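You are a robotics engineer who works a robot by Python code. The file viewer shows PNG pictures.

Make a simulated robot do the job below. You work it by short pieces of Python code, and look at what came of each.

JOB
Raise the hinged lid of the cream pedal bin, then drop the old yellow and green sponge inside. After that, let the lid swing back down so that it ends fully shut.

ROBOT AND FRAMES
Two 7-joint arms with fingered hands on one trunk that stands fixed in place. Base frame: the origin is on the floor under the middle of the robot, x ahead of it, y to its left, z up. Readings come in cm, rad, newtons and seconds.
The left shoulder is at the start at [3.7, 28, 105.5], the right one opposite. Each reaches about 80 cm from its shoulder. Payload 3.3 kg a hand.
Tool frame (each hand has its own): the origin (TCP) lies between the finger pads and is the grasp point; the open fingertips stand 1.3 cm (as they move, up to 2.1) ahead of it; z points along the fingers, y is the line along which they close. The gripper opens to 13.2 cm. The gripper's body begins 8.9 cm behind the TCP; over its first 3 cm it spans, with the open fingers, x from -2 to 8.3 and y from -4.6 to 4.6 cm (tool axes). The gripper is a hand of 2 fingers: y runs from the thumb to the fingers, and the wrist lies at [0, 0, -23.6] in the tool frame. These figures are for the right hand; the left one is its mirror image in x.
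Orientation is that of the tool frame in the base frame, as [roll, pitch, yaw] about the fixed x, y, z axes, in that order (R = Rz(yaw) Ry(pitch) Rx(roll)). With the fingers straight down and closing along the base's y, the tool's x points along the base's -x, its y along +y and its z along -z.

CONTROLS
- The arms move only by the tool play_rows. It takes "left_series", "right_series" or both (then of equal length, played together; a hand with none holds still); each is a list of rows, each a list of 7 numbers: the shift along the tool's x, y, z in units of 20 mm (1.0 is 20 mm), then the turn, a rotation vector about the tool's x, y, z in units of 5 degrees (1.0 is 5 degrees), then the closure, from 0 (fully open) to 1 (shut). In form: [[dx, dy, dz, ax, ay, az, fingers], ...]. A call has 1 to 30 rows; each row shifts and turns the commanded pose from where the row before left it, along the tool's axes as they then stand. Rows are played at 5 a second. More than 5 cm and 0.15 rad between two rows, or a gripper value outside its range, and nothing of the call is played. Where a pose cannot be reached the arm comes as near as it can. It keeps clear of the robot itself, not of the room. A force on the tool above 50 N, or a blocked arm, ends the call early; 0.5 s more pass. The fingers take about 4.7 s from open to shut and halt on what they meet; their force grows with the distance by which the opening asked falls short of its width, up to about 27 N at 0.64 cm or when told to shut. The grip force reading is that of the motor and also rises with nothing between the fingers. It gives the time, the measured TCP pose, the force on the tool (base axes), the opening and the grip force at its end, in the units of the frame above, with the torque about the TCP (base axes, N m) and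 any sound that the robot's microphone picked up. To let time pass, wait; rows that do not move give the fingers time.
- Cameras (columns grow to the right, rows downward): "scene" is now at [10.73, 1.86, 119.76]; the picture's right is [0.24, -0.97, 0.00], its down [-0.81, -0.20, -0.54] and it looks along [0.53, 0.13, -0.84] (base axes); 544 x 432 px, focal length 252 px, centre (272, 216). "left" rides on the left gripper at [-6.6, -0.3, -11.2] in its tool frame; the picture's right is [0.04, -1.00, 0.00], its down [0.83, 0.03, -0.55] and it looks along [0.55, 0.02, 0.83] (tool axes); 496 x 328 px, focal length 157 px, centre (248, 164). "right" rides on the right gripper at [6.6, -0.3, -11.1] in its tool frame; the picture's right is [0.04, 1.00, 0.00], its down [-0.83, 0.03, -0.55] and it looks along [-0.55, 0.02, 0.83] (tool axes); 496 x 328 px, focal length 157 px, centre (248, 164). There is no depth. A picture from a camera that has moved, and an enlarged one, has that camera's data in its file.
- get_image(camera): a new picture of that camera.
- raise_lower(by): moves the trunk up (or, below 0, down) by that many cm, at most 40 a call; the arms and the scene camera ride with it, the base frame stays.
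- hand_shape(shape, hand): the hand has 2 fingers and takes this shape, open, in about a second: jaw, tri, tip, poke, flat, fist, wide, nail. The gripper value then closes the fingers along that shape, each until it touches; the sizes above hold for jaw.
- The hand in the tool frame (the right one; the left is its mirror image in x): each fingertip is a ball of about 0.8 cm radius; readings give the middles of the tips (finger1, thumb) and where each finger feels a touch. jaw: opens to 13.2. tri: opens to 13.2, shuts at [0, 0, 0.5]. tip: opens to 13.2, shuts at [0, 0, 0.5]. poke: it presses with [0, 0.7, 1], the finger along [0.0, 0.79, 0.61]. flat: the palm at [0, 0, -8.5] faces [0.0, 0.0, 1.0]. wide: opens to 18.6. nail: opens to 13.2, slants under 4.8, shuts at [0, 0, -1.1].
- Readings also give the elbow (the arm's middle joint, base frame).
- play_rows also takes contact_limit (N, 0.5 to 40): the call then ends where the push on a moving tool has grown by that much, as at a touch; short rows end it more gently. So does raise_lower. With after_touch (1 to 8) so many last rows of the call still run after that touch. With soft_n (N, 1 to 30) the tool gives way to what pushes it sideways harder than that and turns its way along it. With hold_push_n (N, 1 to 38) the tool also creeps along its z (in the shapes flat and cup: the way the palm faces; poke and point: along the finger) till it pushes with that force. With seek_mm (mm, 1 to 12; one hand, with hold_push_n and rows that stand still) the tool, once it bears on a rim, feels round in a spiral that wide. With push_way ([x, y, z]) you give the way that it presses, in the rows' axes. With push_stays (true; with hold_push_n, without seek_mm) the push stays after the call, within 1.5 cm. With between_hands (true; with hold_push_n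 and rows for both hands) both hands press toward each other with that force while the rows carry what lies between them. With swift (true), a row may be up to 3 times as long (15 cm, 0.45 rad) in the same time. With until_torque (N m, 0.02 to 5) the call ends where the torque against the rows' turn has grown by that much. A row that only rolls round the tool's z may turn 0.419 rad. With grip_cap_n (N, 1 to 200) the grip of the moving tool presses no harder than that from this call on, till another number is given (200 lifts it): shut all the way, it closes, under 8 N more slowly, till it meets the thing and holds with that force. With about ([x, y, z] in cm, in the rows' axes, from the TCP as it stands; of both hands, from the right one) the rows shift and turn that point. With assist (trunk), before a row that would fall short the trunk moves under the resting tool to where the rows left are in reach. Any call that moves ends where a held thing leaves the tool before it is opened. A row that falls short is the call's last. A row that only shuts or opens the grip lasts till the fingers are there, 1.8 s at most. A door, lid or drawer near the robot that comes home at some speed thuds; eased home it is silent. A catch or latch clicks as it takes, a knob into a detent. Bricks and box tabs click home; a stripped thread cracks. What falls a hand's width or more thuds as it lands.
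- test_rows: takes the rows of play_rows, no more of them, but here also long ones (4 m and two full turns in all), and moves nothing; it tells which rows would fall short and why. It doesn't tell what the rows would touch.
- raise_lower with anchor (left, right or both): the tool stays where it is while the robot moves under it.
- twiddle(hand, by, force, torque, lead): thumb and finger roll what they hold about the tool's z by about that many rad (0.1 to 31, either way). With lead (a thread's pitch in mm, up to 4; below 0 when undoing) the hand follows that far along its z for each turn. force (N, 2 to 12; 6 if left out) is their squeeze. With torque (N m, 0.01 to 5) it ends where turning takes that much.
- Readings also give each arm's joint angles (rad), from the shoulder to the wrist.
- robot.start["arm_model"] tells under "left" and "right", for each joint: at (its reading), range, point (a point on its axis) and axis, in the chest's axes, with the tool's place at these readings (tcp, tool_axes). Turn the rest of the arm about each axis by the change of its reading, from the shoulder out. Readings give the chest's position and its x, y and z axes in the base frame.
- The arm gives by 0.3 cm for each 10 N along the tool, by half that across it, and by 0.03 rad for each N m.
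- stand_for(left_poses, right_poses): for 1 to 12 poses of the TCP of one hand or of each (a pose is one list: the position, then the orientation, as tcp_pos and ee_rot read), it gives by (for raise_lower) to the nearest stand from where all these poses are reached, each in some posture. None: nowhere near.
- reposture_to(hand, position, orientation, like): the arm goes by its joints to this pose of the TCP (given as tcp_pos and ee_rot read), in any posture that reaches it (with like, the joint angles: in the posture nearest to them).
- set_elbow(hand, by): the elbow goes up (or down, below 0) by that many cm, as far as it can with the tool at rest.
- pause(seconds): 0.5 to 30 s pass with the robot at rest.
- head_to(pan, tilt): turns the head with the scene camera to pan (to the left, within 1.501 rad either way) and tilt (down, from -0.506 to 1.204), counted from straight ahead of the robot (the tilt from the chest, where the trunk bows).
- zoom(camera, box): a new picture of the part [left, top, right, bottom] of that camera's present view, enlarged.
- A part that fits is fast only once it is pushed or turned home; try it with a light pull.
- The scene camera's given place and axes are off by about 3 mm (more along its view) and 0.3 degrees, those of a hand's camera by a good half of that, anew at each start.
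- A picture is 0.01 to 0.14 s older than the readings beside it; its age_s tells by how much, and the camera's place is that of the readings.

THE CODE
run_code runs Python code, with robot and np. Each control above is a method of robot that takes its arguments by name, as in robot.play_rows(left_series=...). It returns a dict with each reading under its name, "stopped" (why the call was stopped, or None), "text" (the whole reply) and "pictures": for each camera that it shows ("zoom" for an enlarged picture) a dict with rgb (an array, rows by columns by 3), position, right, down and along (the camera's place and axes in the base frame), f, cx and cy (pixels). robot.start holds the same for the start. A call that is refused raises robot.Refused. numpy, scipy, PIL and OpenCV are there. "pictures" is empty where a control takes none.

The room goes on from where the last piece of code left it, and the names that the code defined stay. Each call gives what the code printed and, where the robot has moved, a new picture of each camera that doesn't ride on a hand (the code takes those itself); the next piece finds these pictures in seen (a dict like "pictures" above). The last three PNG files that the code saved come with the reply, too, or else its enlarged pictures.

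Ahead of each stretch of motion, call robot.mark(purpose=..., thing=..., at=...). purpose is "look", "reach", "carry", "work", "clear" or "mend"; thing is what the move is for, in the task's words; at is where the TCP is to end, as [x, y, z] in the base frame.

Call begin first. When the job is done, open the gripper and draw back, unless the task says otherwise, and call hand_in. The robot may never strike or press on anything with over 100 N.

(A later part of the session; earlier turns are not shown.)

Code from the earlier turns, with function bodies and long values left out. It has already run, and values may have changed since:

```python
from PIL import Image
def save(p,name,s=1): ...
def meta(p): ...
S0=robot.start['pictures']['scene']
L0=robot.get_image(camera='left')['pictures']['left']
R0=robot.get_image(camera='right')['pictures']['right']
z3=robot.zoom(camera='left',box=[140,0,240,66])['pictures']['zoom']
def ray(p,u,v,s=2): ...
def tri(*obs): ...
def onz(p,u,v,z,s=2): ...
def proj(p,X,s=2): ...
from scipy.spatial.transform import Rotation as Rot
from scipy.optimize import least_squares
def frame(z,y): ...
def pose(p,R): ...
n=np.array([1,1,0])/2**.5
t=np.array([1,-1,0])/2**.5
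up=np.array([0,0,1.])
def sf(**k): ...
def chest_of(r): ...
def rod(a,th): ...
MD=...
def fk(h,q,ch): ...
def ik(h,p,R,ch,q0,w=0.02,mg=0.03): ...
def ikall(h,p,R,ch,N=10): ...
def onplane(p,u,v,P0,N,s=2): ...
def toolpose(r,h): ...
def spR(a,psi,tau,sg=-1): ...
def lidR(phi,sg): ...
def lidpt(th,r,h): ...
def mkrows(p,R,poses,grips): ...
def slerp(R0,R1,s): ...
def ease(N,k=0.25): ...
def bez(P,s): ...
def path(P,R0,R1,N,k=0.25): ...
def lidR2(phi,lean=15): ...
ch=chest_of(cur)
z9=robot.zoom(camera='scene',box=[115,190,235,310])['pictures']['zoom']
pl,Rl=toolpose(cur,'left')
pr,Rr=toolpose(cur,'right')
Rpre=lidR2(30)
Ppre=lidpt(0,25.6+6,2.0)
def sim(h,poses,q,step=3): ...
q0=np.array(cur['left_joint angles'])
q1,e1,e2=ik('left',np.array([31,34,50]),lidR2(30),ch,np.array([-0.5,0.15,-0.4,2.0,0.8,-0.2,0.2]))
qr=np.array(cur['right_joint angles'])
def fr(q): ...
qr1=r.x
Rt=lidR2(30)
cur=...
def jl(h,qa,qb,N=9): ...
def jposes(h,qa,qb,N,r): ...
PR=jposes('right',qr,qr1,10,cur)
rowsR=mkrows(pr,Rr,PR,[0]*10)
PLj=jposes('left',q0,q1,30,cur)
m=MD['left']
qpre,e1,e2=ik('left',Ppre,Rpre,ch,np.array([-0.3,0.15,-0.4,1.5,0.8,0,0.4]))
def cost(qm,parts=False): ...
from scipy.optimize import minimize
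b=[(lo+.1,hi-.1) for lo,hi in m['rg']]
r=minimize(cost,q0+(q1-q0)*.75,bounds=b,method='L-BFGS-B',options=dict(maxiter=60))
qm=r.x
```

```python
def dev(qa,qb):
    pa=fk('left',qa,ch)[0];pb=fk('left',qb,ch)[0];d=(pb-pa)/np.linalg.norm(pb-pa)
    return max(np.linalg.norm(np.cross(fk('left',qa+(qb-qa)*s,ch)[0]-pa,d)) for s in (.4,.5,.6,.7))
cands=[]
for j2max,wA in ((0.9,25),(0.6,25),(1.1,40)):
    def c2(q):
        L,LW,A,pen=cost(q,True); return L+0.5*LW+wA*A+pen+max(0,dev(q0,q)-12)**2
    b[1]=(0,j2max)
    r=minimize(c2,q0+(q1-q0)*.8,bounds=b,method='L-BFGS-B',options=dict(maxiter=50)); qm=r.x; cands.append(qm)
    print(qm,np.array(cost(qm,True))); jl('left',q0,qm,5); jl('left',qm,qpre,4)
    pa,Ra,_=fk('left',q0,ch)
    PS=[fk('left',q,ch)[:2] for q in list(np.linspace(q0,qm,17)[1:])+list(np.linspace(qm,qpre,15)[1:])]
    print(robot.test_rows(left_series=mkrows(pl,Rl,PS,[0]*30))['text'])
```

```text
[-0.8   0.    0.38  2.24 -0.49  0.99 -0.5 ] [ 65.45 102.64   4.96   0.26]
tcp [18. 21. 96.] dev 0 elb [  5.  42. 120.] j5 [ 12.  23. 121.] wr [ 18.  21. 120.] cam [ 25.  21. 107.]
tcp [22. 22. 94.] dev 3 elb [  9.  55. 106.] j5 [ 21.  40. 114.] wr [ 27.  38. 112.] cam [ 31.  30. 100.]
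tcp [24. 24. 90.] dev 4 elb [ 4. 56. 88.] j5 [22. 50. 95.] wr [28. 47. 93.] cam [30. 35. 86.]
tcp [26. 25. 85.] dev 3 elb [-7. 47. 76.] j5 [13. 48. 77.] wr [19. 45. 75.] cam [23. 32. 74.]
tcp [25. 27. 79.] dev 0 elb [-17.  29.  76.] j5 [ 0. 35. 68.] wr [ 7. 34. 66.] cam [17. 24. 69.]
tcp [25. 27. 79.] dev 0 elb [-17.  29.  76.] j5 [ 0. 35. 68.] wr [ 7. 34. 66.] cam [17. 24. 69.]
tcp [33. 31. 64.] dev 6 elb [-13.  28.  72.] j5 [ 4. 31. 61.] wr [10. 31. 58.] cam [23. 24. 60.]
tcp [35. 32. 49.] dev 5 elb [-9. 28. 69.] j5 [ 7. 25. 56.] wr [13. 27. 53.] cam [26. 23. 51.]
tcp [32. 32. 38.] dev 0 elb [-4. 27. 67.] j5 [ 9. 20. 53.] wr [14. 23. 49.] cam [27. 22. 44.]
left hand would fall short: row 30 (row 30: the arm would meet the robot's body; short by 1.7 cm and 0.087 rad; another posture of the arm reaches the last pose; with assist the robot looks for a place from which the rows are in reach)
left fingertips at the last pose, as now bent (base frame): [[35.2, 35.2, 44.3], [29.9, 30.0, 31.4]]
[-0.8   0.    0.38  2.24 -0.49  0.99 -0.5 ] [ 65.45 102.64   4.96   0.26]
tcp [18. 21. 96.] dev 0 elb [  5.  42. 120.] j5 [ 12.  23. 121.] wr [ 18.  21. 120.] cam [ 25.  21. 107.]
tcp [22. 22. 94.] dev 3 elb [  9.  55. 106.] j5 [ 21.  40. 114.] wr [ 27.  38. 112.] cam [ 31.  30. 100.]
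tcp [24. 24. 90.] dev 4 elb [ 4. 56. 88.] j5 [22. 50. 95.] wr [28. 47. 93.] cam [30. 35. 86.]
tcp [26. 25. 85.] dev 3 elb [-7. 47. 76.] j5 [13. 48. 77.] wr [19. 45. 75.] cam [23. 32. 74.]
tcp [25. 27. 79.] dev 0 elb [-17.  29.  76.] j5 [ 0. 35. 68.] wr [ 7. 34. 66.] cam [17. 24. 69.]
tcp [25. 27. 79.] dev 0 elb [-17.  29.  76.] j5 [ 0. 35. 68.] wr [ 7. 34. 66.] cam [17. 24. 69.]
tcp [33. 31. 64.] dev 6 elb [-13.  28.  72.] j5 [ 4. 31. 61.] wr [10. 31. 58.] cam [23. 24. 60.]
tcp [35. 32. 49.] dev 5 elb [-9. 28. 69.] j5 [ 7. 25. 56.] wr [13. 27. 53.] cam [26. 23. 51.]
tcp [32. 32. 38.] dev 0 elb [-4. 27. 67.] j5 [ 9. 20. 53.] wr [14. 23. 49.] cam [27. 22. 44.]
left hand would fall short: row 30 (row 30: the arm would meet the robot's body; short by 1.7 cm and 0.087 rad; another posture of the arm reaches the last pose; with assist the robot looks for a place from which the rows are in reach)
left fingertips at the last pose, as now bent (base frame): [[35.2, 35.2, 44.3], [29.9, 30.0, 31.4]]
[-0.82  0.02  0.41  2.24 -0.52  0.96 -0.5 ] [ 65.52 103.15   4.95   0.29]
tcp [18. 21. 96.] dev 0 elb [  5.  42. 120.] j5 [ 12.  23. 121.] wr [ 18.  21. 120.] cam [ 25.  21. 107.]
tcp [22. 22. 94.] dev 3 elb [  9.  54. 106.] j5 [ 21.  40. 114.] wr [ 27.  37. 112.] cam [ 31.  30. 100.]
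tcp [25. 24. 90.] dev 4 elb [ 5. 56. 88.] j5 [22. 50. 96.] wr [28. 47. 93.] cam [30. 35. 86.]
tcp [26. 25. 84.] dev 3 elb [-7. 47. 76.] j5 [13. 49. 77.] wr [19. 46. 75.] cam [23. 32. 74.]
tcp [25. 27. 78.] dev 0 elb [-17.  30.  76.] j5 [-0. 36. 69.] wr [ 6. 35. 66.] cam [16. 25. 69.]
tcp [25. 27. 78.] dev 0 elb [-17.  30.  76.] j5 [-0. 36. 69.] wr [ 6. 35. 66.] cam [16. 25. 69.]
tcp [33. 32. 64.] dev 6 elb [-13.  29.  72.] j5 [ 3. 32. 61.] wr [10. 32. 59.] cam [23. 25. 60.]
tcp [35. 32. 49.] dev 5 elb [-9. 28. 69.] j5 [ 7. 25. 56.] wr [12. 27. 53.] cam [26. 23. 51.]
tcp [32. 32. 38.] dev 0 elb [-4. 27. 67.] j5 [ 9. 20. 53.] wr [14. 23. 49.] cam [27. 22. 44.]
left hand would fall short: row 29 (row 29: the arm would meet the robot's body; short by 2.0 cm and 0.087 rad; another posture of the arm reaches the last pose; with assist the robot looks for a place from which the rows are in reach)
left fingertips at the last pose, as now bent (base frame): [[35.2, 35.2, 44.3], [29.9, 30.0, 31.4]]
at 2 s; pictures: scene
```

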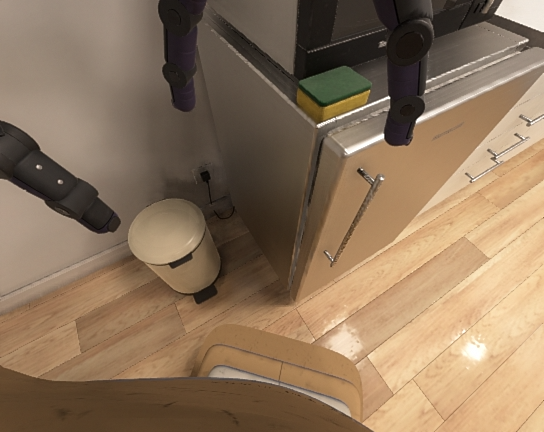

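```python
print('wall2',onz(L0,228,214,0),onz(L0,497,402,0))
Rpre=lidR2(33,26); Ppre=lidpt(0,25.6+5,1.6)-t*1.5
qpre,e1,e2=ik('left',Ppre,Rpre,ch,np.array([-0.3,0.15,-0.4,1.5,0.7,0,0.5])); print(Ppre,qpre,e1,e2,fk('left',qpre,ch)[2][3:6])
def jbez(h,Q,N,pend=None,Rend=None,k=0.15,lin=4.0,ang=0.14):
    ss=np.linspace(0,1,120);F=[fk(h,bez(Q,s),ch)[:2] for s in ss]
    dl=np.array([np.linalg.norm(b[0]-a[0]) for a,b in zip(F[:-1],F[1:])]);da=np.array([np.linalg.norm(Rot.from_matrix(a[1].T@b[1]).as_rotvec()) for a,b in zip(F[:-1],F[1:])])
    L=np.r_[0,np.cumsum(((dl/lin)**4+(da/ang)**4)**.25)]
    p0,R0_=toolpose(cur,h);out=[]
    d0=p0-F[0][0]; w0=Rot.from_matrix(R0_@F[0][1].T).as_rotvec()
    d1=(pend-F[-1][0]) if pend is not None else d0; w1=Rot.from_matrix(Rend@F[-1][1].T).as_rotvec() if Rend is not None else w0
    for e in ease(N,k):
        p,R,_=fk(h,bez(Q,np.interp(e*L[-1],L,ss)),ch)
        out.append((p+d0*(1-e)+d1*e,(Rot.from_rotvec(w0*(1-e)+w1*e)*Rot.from_matrix(R)).as_matrix()))
    return out,dl.sum(),da.sum()
def rowmax(rows):
    a=np.array(rows); return round(np.linalg.norm(a[:,:3],axis=1).max()*2,2), round(np.radians(np.linalg.norm(a[:,3:6],axis=1).max()*5),3)
mid=(q0+qpre)/2
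for lam in (0.4,0.6,0.8,1.0,1.2):
    qc=mid+lam*(cands[0]-mid)
    PS,dl,da=jbez('left',[q0,qc,qpre],30,Ppre,Rpre)
    rows=mkrows(pl,Rl,PS,np.minimum(1,np.arange(1,31)/24)*0.72)
    print(lam,round(dl),round(da,2),rowmax(rows),robot.test_rows(left_series=rows)['text'].split('\n')[0])
    print('   ',[tuple(int(x) for x in np.round(p)) for p,R in PS[2::3]])
```

```text
wall2 [  0.39 118.95   0.  ] [-100.36   25.27    0.  ]
[31.96 34.08 37.6 ] [-0.33  0.2  -0.37  1.41  0.58  0.06  0.68] 4.7445597752279355e-06 2.2717850383163978e-05 [[-5.9  32.69 67.8 ]
 [ 6.32 27.11 52.99]
 [12.03 28.8  49.17]]
0.4 90 4.92 (np.float64(4.59), np.float64(0.195)) every row is in reach
    [(21, 21, 96), (26, 21, 97), (33, 24, 97), (39, 28, 94), (44, 34, 88), (46, 39, 78), (46, 41, 66), (42, 41, 54), (36, 37, 42), (32, 34, 38)]
0.6 82 4.91 (np.float64(4.38), np.float64(0.192)) every row is in reach
    [(20, 21, 96), (25, 22, 96), (30, 24, 95), (36, 27, 92), (41, 32, 86), (43, 36, 77), (43, 38, 66), (41, 38, 54), (36, 36, 43), (32, 34, 38)]
0.8 76 4.91 (np.float64(4.26), np.float64(0.191)) every row is in reach
    [(20, 21, 96), (24, 22, 95), (28, 23, 94), (33, 26, 91), (37, 30, 85), (40, 34, 77), (41, 36, 66), (39, 36, 55), (35, 34, 43), (32, 34, 38)]
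1.0 71 4.92 (np.float64(4.26), np.float64(0.191)) every row is in reach
    [(20, 22, 96), (23, 22, 95), (26, 23, 93), (30, 26, 90), (34, 29, 85), (37, 32, 77), (38, 33, 67), (37, 33, 55), (34, 33, 43), (32, 34, 38)]
1.2 68 4.93 (np.float64(4.36), np.float64(0.191)) every row is in reach
    [(20, 22, 95), (22, 23, 94), (25, 23, 92), (28, 25, 89), (31, 27, 84), (34, 30, 77), (36, 32, 67), (36, 31, 56), (33, 31, 43), (32, 34, 38)]
at 2 s; pictures: scene
```

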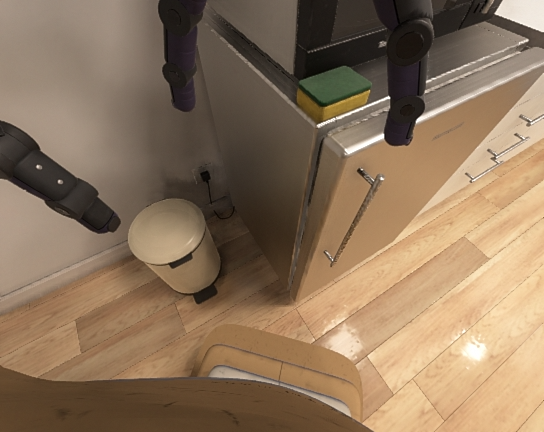

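```python
qc=cands[0]
PS,dl,da=jbez('left',[q0,qc,qpre],38,Ppre,Rpre,k=0.1,ang=0.12)
print(PS[29][0],PS[29][1][:,2])
rowsL=mkrows(pl,Rl,PS[:30],np.minimum(1,np.arange(1,31)/24)*0.72)
PRr=jposes('right',qr,qr1,14,cur); PRr+= [PRr[-1]]*16
rowsR=mkrows(pr,Rr,PRr,[0]*30)
print(rowmax(rowsL),rowmax(rowsR))
tx=robot.test_rows(left_series=rowsL,right_series=rowsR)['text']; print(tx)
if tx.startswith('every row') and rowmax(rowsL)[1]<0.15 and rowmax(rowsL)[0]<5:
    robot.mark(purpose='reach',thing='lid of the cream pedal bin',at=[float(x) for x in PS[29][0]])
    cur=robot.play_rows(left_series=rowsL,right_series=rowsR); print(cur['text'])
    cmd=PS[29]
    L2=robot.get_image(camera='left')['pictures']['left']; save(L2,'l2.png',2)
```

```text
[37.87 33.63 58.53] [ 0.99 -0.11  0.08]
(np.float64(3.06), np.float64(0.142)) (np.float64(2.53), np.float64(0.052))
every row is in reach
left fingertips at the last pose, as now bent (base frame): [[37.6, 32.4, 66.0], [39.0, 34.9, 51.3]]
right fingertips at the last pose, as now bent (base frame): [[20.7, -14.2, 94.7], [19.7, -28.9, 96.5]]
time: 9.1
left_tcp_pos: [37.7, 33.67, 58.68]
left_ee_rot: [1.493, -0.174, 1.465]
left_wrist_force: [-0.1, -0.4, -0.6]
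left_moment: [0.0, 0.01, -0.01]
left_gripper_width: 3.65
left_gripper_force: 0.1
left_shape: jaw
left_fingertips: [[-0.01, 2.51, 0.54], [0.03, -2.67, 0.5]]
left_joint angles: [-0.454, 0.086, 0.286, 1.792, -0.318, 0.494, -0.063]
left_elbow: [-9.04, 31.19, 69.41]
right_tcp_pos: [20.4, -21.62, 96.14]
right_ee_rot: [-3.005, -0.512, 3.008]
right_wrist_force: [-0.2, 0.6, 0.4]
right_moment: [-0.04, 0.03, 0.02]
right_gripper_width: 13.18
right_gripper_force: 0.0
right_shape: jaw
right_fingertips: [[-0.02, 7.42, 0.52], [0.07, -7.38, 0.44]]
right_joint angles: [2.684, 0.531, -2.183, 1.888, 1.267, 2.007, -2.325]
right_elbow: [21.8, -41.1, 114.79]
left joints allow a turn about the tool's z of: [3.316, -3.316]
right joints allow a turn about the tool's z of: [1.222, -0.524]
trunk travel left (down, up): [-22.8, 53.3]
chest position: [3.69, -0.1, 94.46]
chest axes: [[0.9862, 0.0, -0.1657], [0.0, 1.0, -0.0001], [0.1657, 0.0001, 0.9862]]
head pan, tilt: [0.244, 0.993]
at 9 s; pictures: scene, l2.png
```

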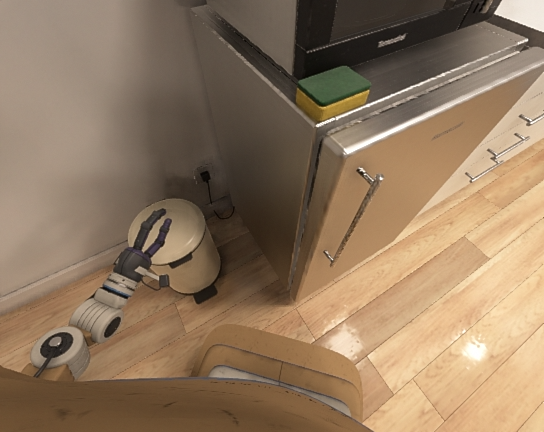

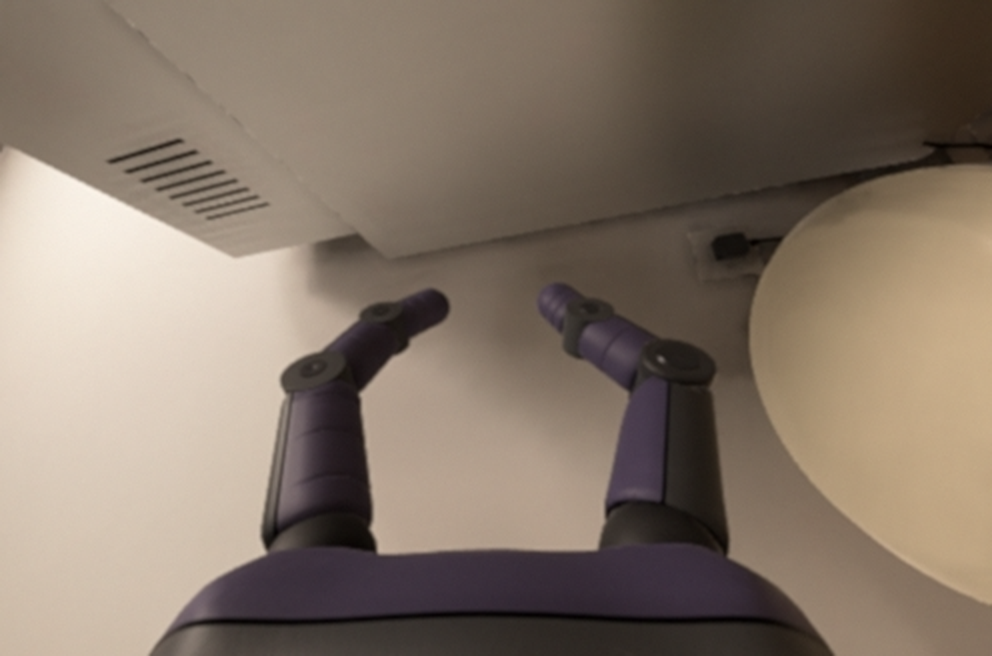

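```python
ch=chest_of(cur)
pl,Rl=toolpose(cur,'left')
for nm,uv,off in (('f dist',(380,311),.8),('f mid',(313,370),1.1),('th dist',(590,308),.8),('th mid',(679,361),1.1)):
    print(nm,Rl.T@(onplane(L2,*uv,pl-Rl[:,0]*off,Rl[:,0])-pl))
def brief(r):
    print('stopped',r['stopped'],'t',r['time'])
    for l in r['text'].split('\n'):
        if not l.startswith(('right','head','chest axes','trunk','time')): print('  ',l)
def go(poses,g,mark=None,test=True,start=None,**k):
    global cur,cmd
    p,R=start if start is not None else toolpose(cur,'left')
    gs=[g]*len(poses) if np.isscalar(g) else g
    rows=mkrows(p,R,poses,gs); print('rowmax',rowmax(rows))
    if test:
        tx=robot.test_rows(left_series=rows)['text']
        if not tx.startswith('every row'): print('NOT PLAYED',tx); return None
    if mark: robot.mark(purpose=mark[0],thing=mark[1],at=[float(x) for x in poses[-1][0]])
    cur=robot.play_rows(left_series=rows,**k); cmd=poses[-1]; brief(cur)
    p,R=toolpose(cur,'left'); print('err',p-cmd[0],np.degrees(Rot.from_matrix(R@cmd[1].T).as_rotvec()))
    return cur
LID='lid of the cream pedal bin'
go(path([pl,[33,33,46],Ppre],Rl,Rpre,11),0.72,('reach',LID),start=cmd)
L3=robot.get_image(camera='left')['pictures']['left']; save(L3,'l3.png',2)
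z10=robot.zoom(camera='left',box=[170,60,330,166])['pictures']['zoom']; save(z10,'z10.png',2)
z11=robot.zoom(camera='scene',box=[115,190,235,310])['pictures']['zoom']; save(z11,'z11.png',2)
```

```text
f dist [-0.8   4.29 -1.11]
f mid [-1.1   4.95 -4.76]
th dist [-0.8  -3.48 -1.44]
th mid [-1.1  -4.94 -4.87]
rowmax (np.float64(2.42), np.float64(0.096))
stopped None t 11.7
   left_tcp_pos: [31.74, 34.28, 37.83]
   left_ee_rot: [2.097, 0.24, 1.966]
   left_wrist_force: [-0.1, -0.4, 0.2]
   left_moment: [-0.02, -0.01, 0.02]
   left_gripper_width: 3.65
   left_gripper_force: 0.0
   left_shape: jaw
   left_fingertips: [[-0.01, 2.51, 0.54], [0.03, -2.67, 0.5]]
   left_joint angles: [-0.375, -0.175, 0.253, 1.477, -0.035, 0.152, 0.236]
   left_elbow: [-7.06, 23.71, 68.1]
   left joints allow a turn about the tool's z of: [4.189, 0.0]
   chest position: [3.7, -0.14, 94.42]
err [-0.22  0.2   0.23] [ 0.1  -0.09 -0.08]
at 12 s; pictures: scene, l3.png, z10.png, z11.png
```

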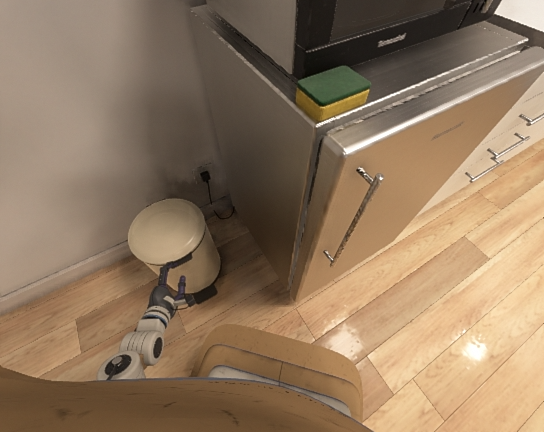

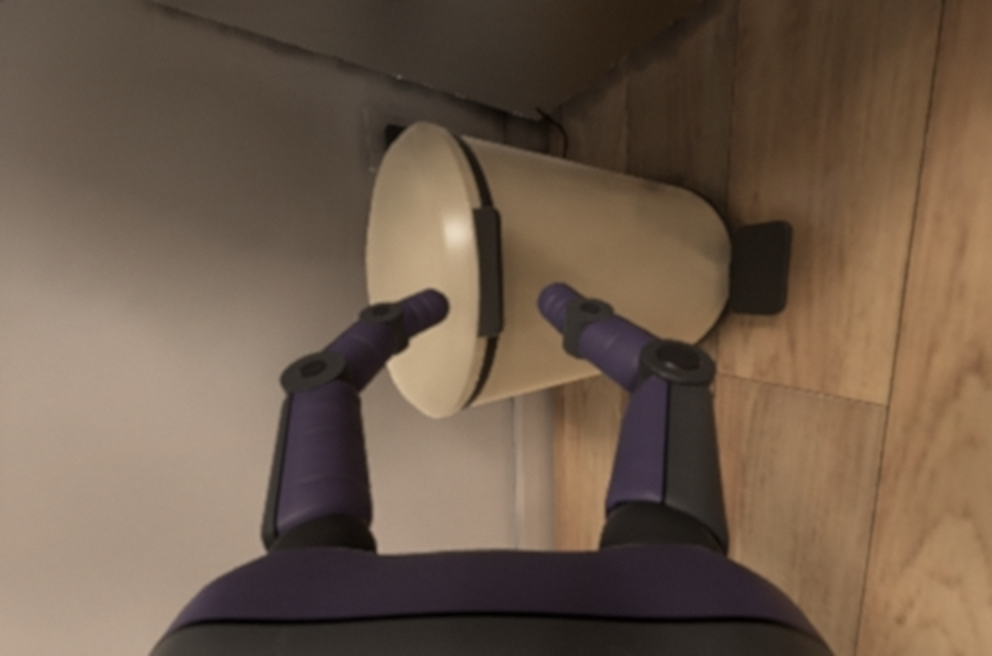

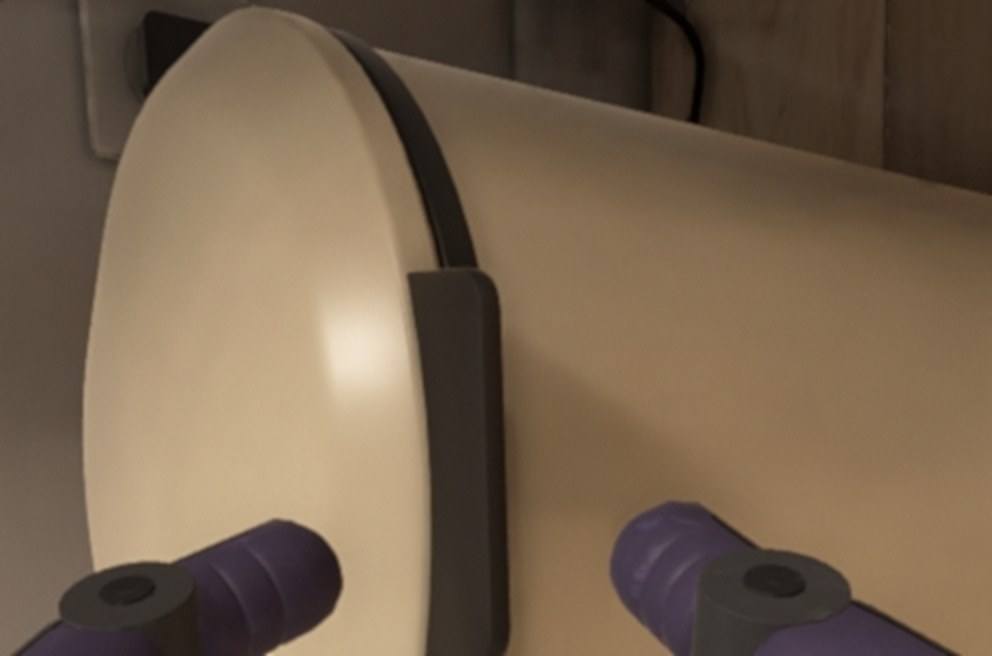

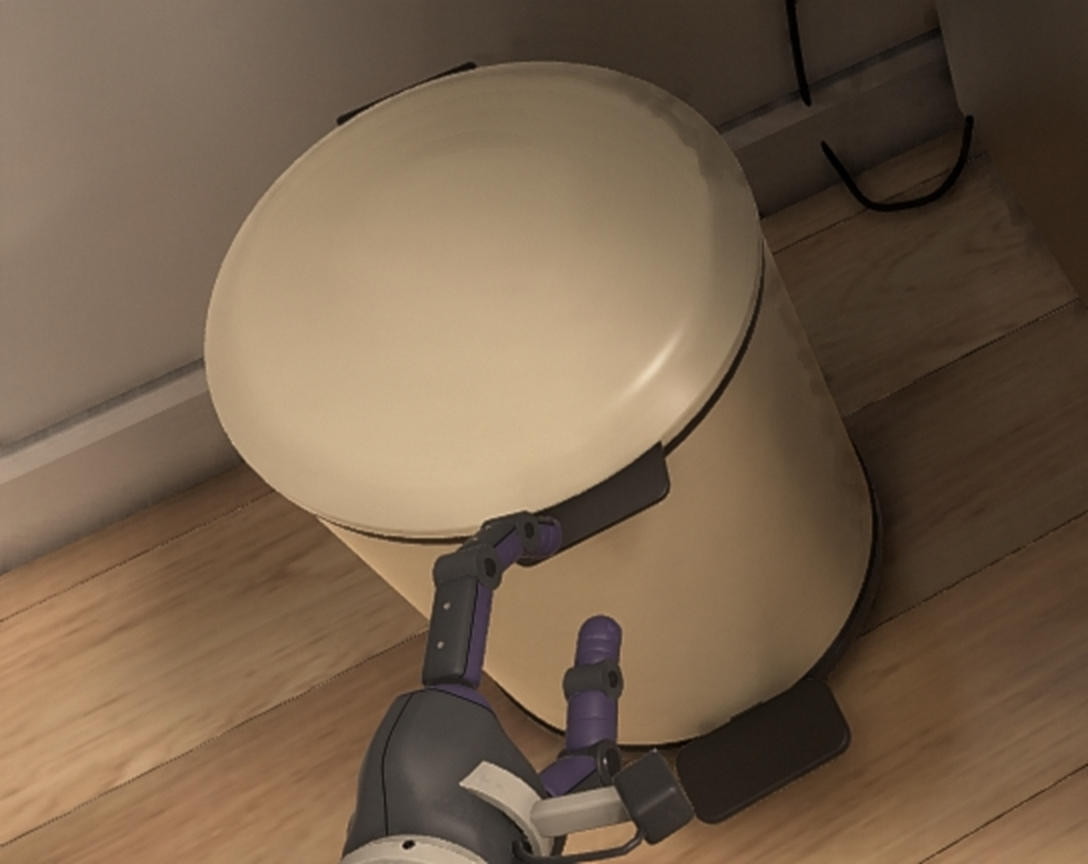

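```python
def ntz(p): p=np.array(p); return np.array([p@n,p@t,p[2]])
for nm,o in (('root R',tri((z10,408,274),(z9,664,442),(z3,712,150))),('tip R',tri((z10,482,280),(z9,670,492),(z3,752,220))),('root L',tri((L3,477,336),(z9,492,526),(z3,604,338))),('tip L',tri((z10,492,652),(z9,523,566),(z3,660,373))),
   ('ped R',tri((L3,790,223),(z9,850,740),(z3,898,355))),('floor',tri((L3,887,407),(z9,541,811),(z3,641,525))),('plug',tri((L2,730,246),(S0,427,379),(R0,613,317))),('fridge back top',tri((L2,390,259),(S0,420,120)))):
    print(nm,ntz(o[0]),o[1])
print('wall/floor',ntz(onz(L3,556,450,0)),ntz(onz(L3,556,540,0)))
pl,Rl=toolpose(cur,'left')
for f in cur['left_fingertips']:
    X=pl+Rl@np.array(f); print(ntz(X),proj(z10,X),proj(z11,X))
from PIL import ImageDraw
def overlay(p,curves,name,s=2):
    im=Image.fromarray(np.array(p['rgb']).astype('uint8')).resize((p['rgb'].shape[1]*s,p['rgb'].shape[0]*s),Image.LANCZOS);d=ImageDraw.Draw(im)
    for c,col in curves:
        for u,v in proj(p,np.array(c),s): d.ellipse([u-1,v-1,u+1,v+1],fill=col)
    im.save(name)
def circ(c,r,z,N=90): a=np.linspace(0,2*np.pi,N); return np.stack([c[0]+r*np.cos(a),c[1]+r*np.sin(a),z+0*a],1)
C=np.array([45.7,45.6])
cv=[(circ(C,12.5,35.5),'red'),(circ(C,12.5,36.0),'blue'),(circ(C,10.5,37.5),'green'),(circ(C,6,38.5),'cyan')]
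overlay(L3,cv,'o1.png');overlay(L2,cv,'o2.png');overlay(z10,cv,'o3.png')
```

```text
root R [52.64  3.81 35.78] [0.12 0.04 0.14]
tip R [50.33  3.2  35.62] [0.09 0.09 0.16]
root L [52.54 -3.78 35.92] [0.05 0.16 0.13]
tip L [50.23 -3.23 35.79] [0.05 0.18 0.17]
ped R [47.4   4.29  4.7 ] [0.25 0.2  0.23]
floor [42.55 -6.62 31.78] [5.65 0.7  6.16]
plug [85.32 20.97 29.74] [0.28 0.27 0.47]
fridge back top [84.09 30.   83.72] [0.72 0.72]
wall/floor [ 85.26 -37.22   0.  ] [ 85.65 -59.6    0.  ]
[48.45 -1.55 39.68] [314.38 572.85] [548.97 546.2 ]
[45.62 -1.61 35.34] [692.92 563.61] [604.37 641.84]
at 12 s; pictures: o1.png, o2.png, o3.png
```

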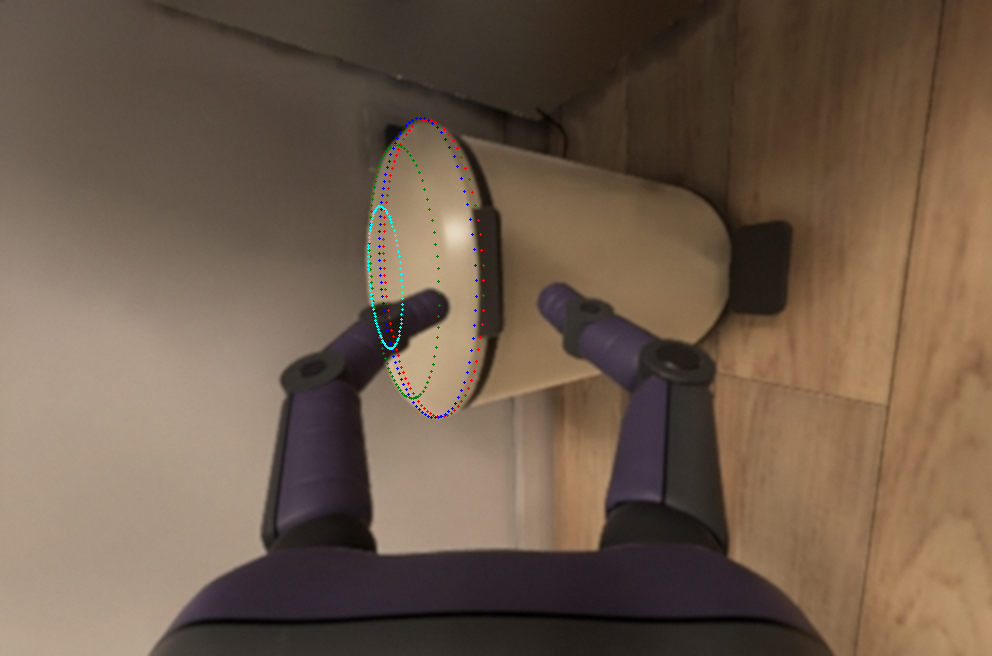

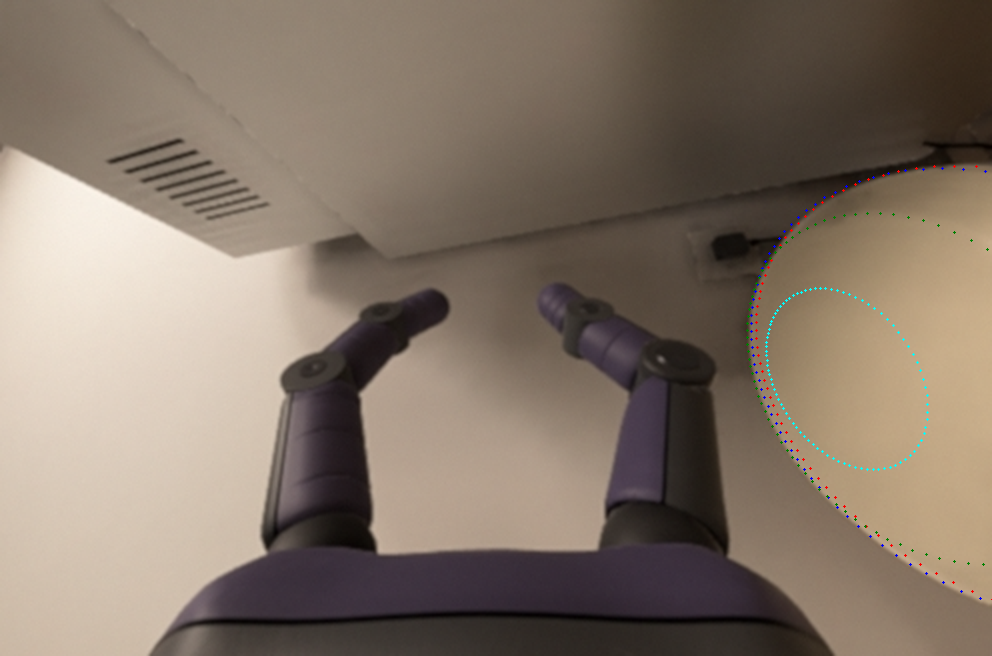

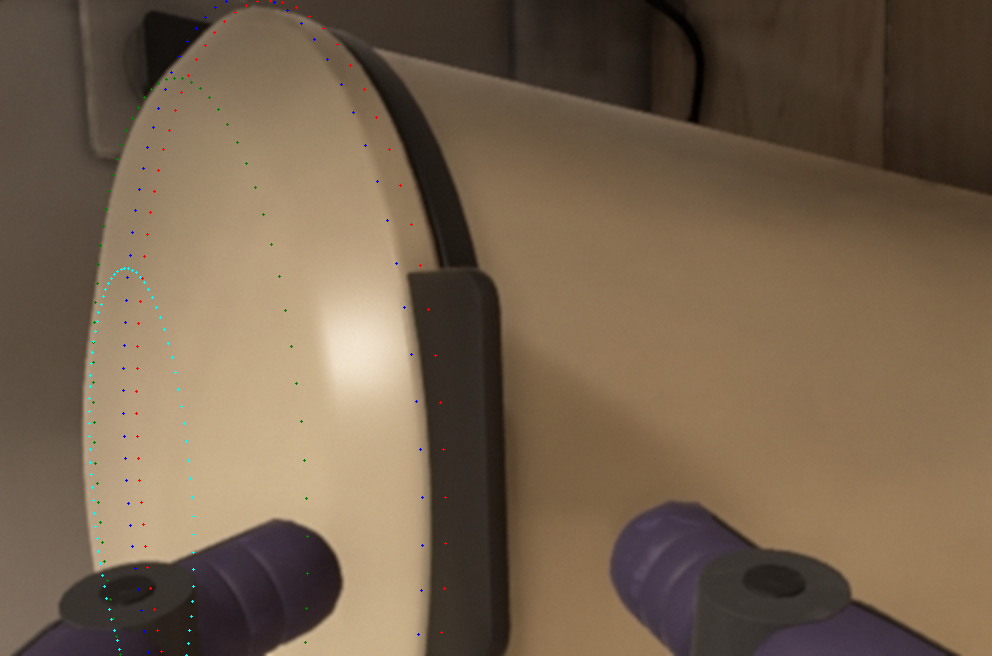

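```python
H=n*77.1+up*34.95
def lidpose(th,r,h,phi,lean,ty=-2.67):
    R=lidR2(phi,lean); return lidpt(th,r,h)-R@np.array([0,ty,0.5]),R
Pin,Rin=lidpose(0,26.25,-1.15,26,24)
print(ntz(Pin))
pl,Rl=toolpose(cur,'left')
PS=path([pl,Pin-n*3,Pin],Rl,Rin,8)
def phi_of(th): return np.interp(th,[0,25,50,75,90,110],[26,33,46,60,66,70])
def lean_of(th): return np.interp(th,[0,50,110],[24,18,14])
arc=[lidpose(th,26.1,-0.75,phi_of(th),lean_of(th)) for th in np.arange(5,111,5)]
print(robot.test_rows(left_series=mkrows(pl,Rl,PS+arc,[0.72]*30))['text'])
go(PS,0.72,('reach',LID),contact_limit=3)
z12=robot.zoom(camera='left',box=[170,90,330,196])['pictures']['zoom']; save(z12,'z12.png',2)
z13=robot.zoom(camera='scene',box=[115,190,235,310])['pictures']['zoom']; save(z13,'z13.png',2)
```

```text
[51.61 -0.2  36.4 ]
left hand would fall short: row 30 (row 30: the arm is stretched; short by 1.8 cm and 0.017 rad; the last pose is in reach with the trunk moved by -10.0 cm; with assist the robot looks for a place from which the rows are in reach)
left fingertips at the last pose, as now bent (base frame): [[64.0, 63.7, 61.4], [60.5, 60.2, 59.6]]
rowmax (np.float64(0.84), np.float64(0.019))
stopped None t 14.5
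   left_tcp_pos: [36.42, 36.53, 36.25]
   left_ee_rot: [1.992, 0.181, 1.974]
   left_wrist_force: [-0.5, 0.3, 0.2]
   left_moment: [-0.03, 0.02, 0.01]
   left_gripper_width: 3.65
   left_gripper_force: 0.1
   left_shape: jaw
   left_fingertips: [[-0.01, 2.51, 0.54], [0.03, -2.67, 0.5]]
   left_joint angles: [-0.171, -0.14, 0.271, 1.197, 0.037, 0.325, 0.182]
   left_elbow: [-1.31, 24.51, 66.08]
   left joints allow a turn about the tool's z of: [4.887, -0.524]
   chest position: [3.72, -0.14, 94.42]
err [ 0.07 -0.11 -0.15] [-0.14  0.07 -0.11]
at 15 s; pictures: scene, z12.png, z13.png
```

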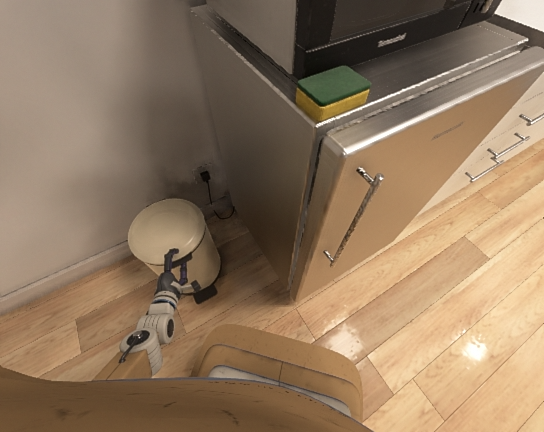

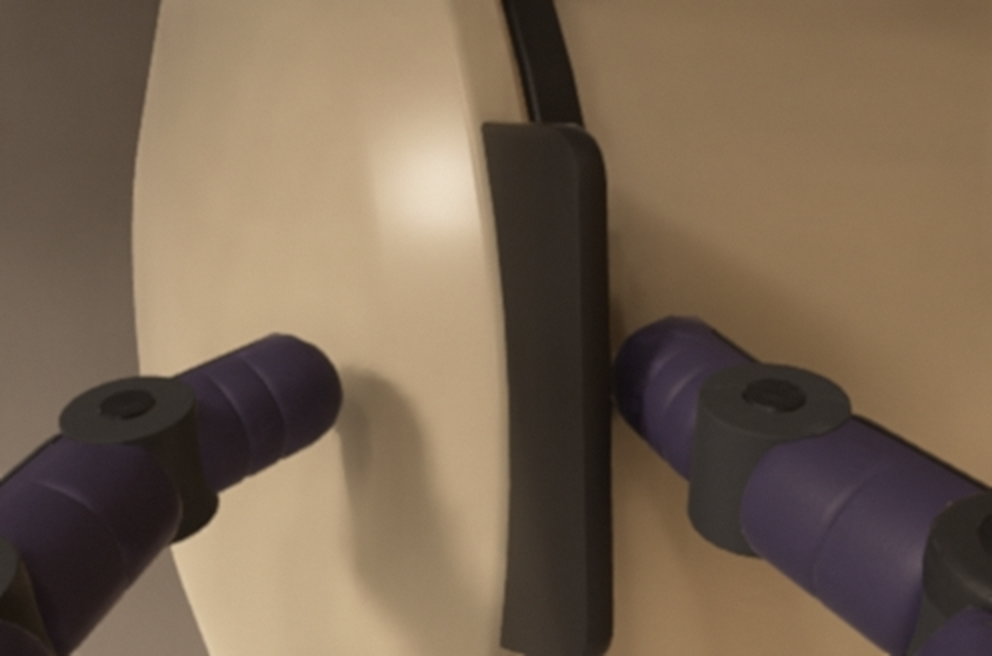

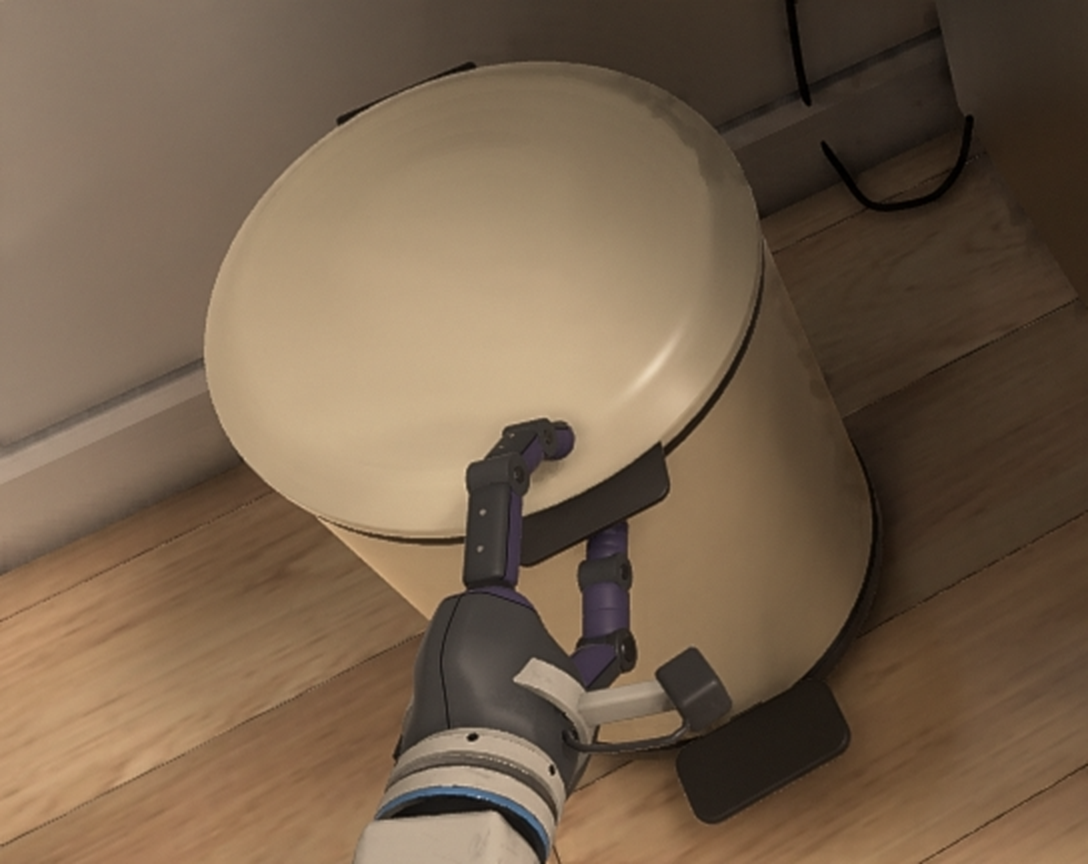

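```python
ths=60*ease(28,0.25)
PS=[lidpose(th,np.interp(th,[0,12,60],[26.25,25.95,25.9]),np.interp(th,[0,4],[-1.25,-0.75]),phi_of(th),lean_of(th)) for th in ths]
go(PS,0.72,('work',LID))
L4=robot.get_image(camera='left')['pictures']['left']; save(L4,'l4.png',2)
z14=robot.zoom(camera='left',box=[170,90,330,196])['pictures']['zoom']; save(z14,'z14.png',2)
z15=robot.zoom(camera='scene',box=[85,140,255,310])['pictures']['zoom']; save(z15,'z15.png',2)
```

```text
rowmax (np.float64(1.2), np.float64(0.025))
stopped None t 20.4
   left_tcp_pos: [46.09, 46.19, 59.14]
   left_ee_rot: [2.449, 0.231, 2.164]
   left_wrist_force: [-0.3, 0.1, 0.3]
   left_moment: [-0.01, -0.02, 0.02]
   left_gripper_width: 3.54
   left_gripper_force: 0.1
   left_shape: jaw
   left_fingertips: [[-0.01, 2.51, 0.54], [-0.08, -2.57, 0.55]]
   left_touch: [-, [0.07, -1.86, 0.52]]
   left_joint angles: [0.38, -0.148, 0.826, 2.042, -0.717, -1.408, 0.532]
   left_elbow: [13.38, 25.84, 66.16]
   left joints allow a turn about the tool's z of: [5.411, -4.363]
   chest position: [3.76, -0.09, 94.56]
err [ 0.02 -0.09  0.1 ] [ 0.21  0.17 -0.05]
at 20 s; pictures: scene, l4.png, z14.png, z15.png
```

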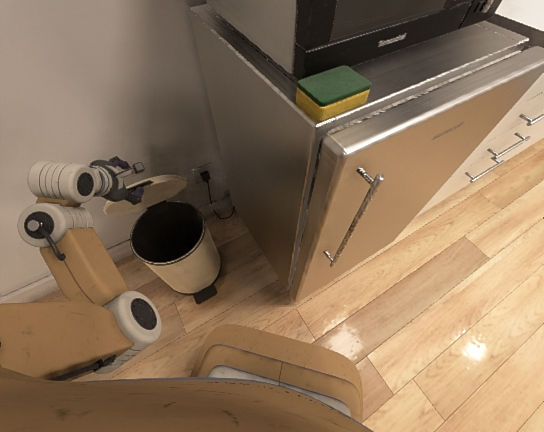

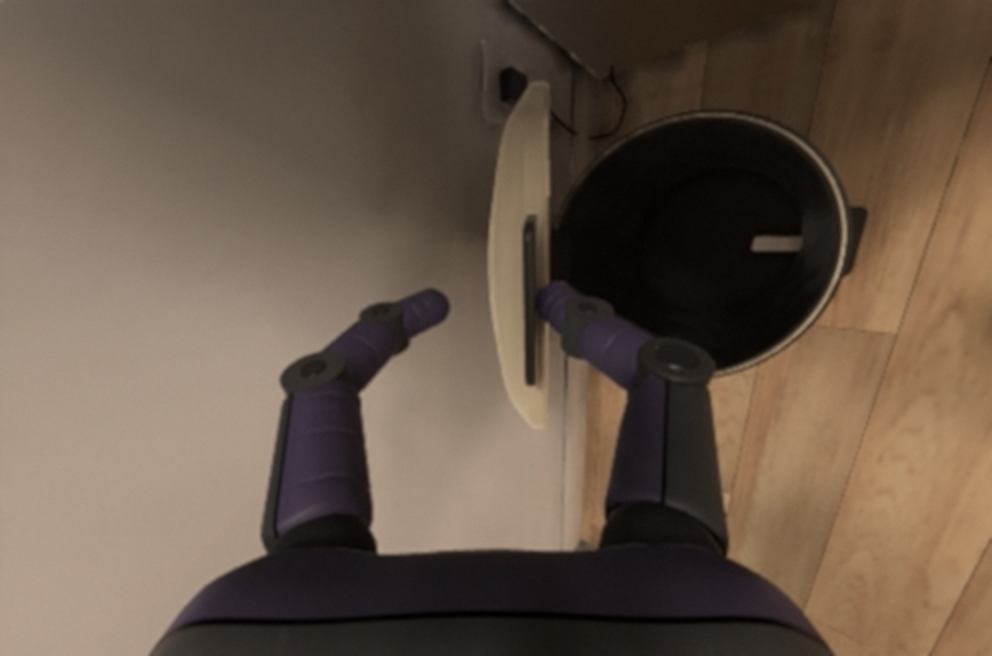

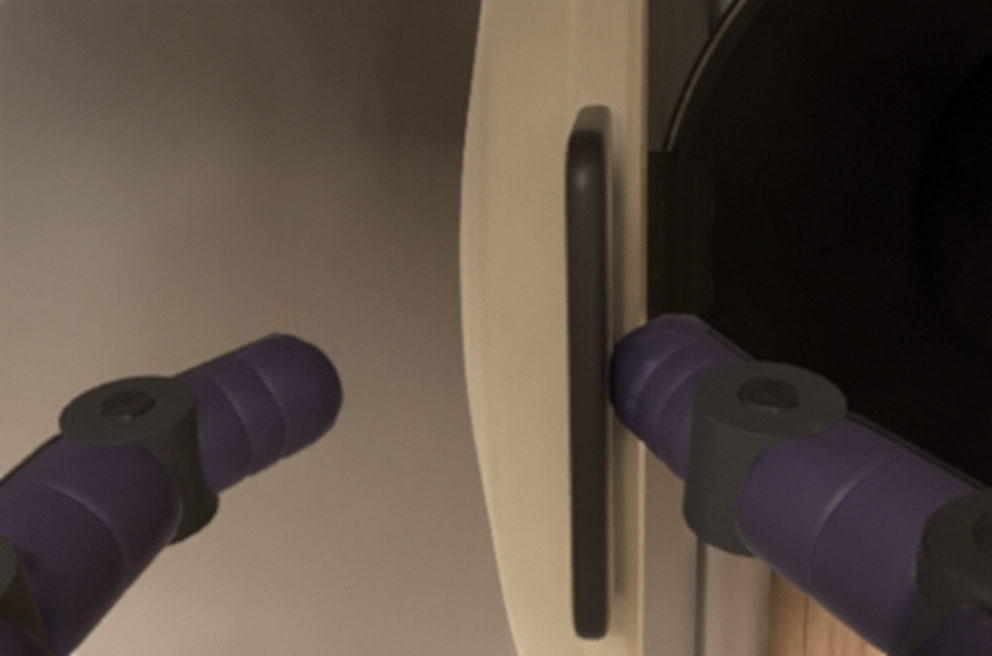

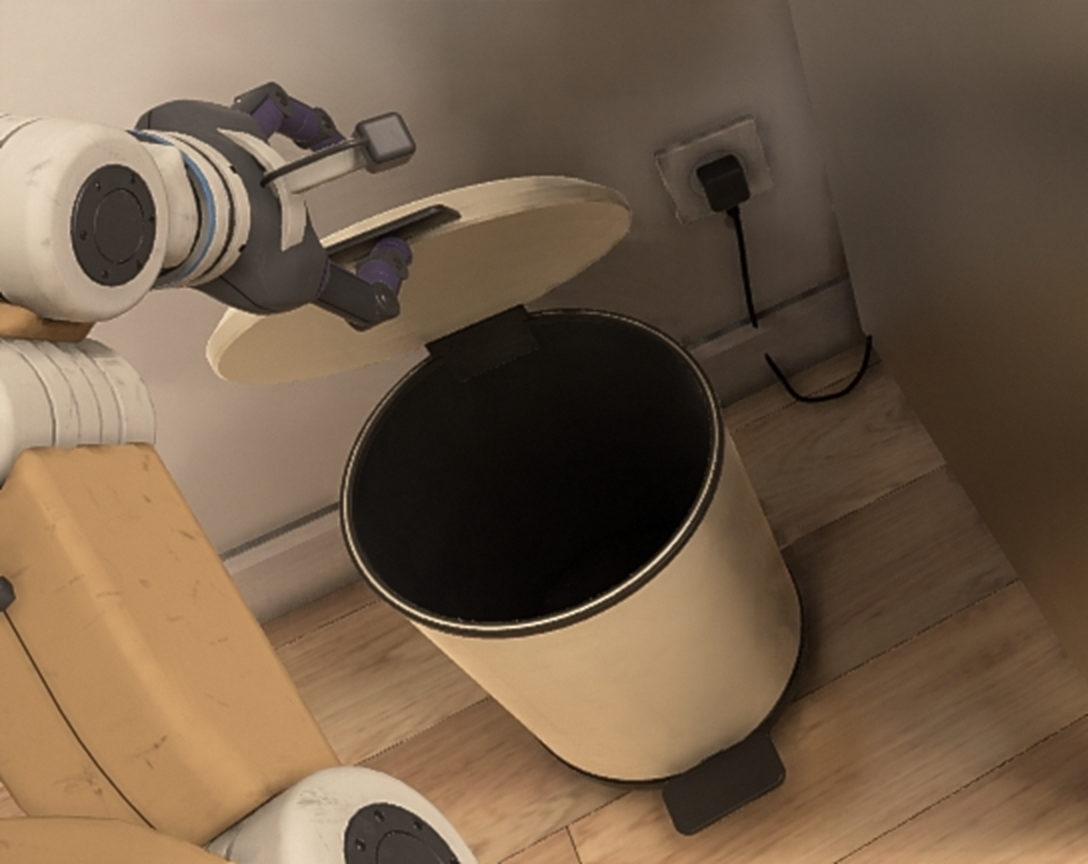

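```python
def lidco(X,th):
    d=np.array(X)-H; th=np.radians(th); return np.array([d@(-n*np.cos(th)+up*np.sin(th)),d@(n*np.sin(th)+up*np.cos(th)),d@t])
X,e=tri((z14,585,140),(z15,437,208)); print(ntz(X),e,lidco(X,60))
X,e=tri((z14,608,107),(z15,459,216)); print(ntz(X),e,lidco(X,60))
# from the tab's width in the hand camera alone
for tt,uv in ((3.75,(597,105)),(-3.75,(590,639))): print(lidco(onplane(z14,*uv,t*tt,t),60))
for tt,uv in ((3.75,(483,123)),(-3.75,(501,647)),(3.75,(560,124)),(-3.75,(570,656))): print('closed',lidco(onplane(z12,*uv,t*tt,t),0))
pl,Rl=toolpose(cur,'left')
for f in cur['left_fingertips']: print(lidco(pl+Rl@np.array(f),60))
rim=[(345,500),(375,410),(430,355),(580,312),(680,345),(720,430),(690,520),(610,595),(510,628),(420,612),(362,560)]
P=np.array([onz(z15,u,v,35.0) for u,v in rim]); r=least_squares(lambda c:np.hypot(P[:,0]-c[0],P[:,1]-c[1])-c[2],[45,45,12]); print(r.x,np.abs(r.fun).max())
print('hinge block',[ntz(onz(z15,*uv,35.5)) for uv in ((424,345),(524,304))])
```

```text
[63.65  3.14 59.  ] [0.02 0.02] [27.55  0.38  3.14]
[64.7   3.68 56.91] [0.07 0.07] [25.22  0.24  3.68]
[23.47  0.44  3.75]
[26.17  0.5  -3.75]
closed [24.48  0.7   3.75]
closed [24.97  0.95 -3.75]
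closed [24.65 -0.44  3.75]
closed [25.8   0.26 -3.75]
[26.73  4.39  0.11]
[26.   -0.64  0.16]
[45.74 45.74 12.03] 0.24491906770300176
hinge block [array([76.91, -3.67, 35.5 ]), array([76.77,  3.41, 35.5 ])]
at 20 s; pictures: none, as the robot has not moved
```

```python
H=n*77.4+up*35.4
pl,Rl=toolpose(cur,'left')
Xt=pl+Rl@np.array([0,-2.67,.5]); print(lidco(Xt,61))
es=ease(28,0.2)
gs=np.interp(es,[0,0.55],[0.72,0.86])
def ty_of(g): return -((1-g)*13.2/2+0.82)
PS=[lidpose(61+27*e,np.interp(e,[0,0.4],[lidco(Xt,61)[0],26.1]),lidco(Xt,61)[1],51.6+(76-51.6)*e,17.3-2*e,ty_of(g)) for e,g in zip(es,gs)]
go(PS,gs,('work',LID),contact_limit=2.0)
L5=robot.get_image(camera='left')['pictures']['left']; save(L5,'l5.png',2)
z16=robot.zoom(camera='left',box=[170,90,330,196])['pictures']['zoom']; save(z16,'z16.png',2)
z17=robot.zoom(camera='scene',box=[85,140,255,310])['pictures']['zoom']; save(z17,'z17.png',2)
```

```text
[25.74 -1.67  0.07]
rowmax (np.float64(0.53), np.float64(0.018))
stopped None t 27.0
   left_tcp_pos: [53.88, 54.39, 62.15]
   left_ee_rot: [2.886, 0.26, 2.289]
   left_wrist_force: [0.2, -0.4, -0.4]
   left_moment: [-0.03, -0.01, -0.01]
   left_gripper_width: 1.82
   left_gripper_force: 0.2
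   left_shape: jaw
   left_fingertips: [[-0.02, 1.74, 0.47], [0.02, -1.8, 0.53]]
   left_joint angles: [0.953, 0.293, 0.775, 1.197, -0.548, -1.733, 0.487]
   left_elbow: [26.55, 38.25, 76.44]
   left joints allow a turn about the tool's z of: [4.887, -4.363]
   chest position: [3.82, 0.16, 94.41]
err [-0.05  0.28 -0.17] [ 0.05 -0.15 -0.02]
at 27 s; pictures: scene, l5.png, z16.png, z17.png
```

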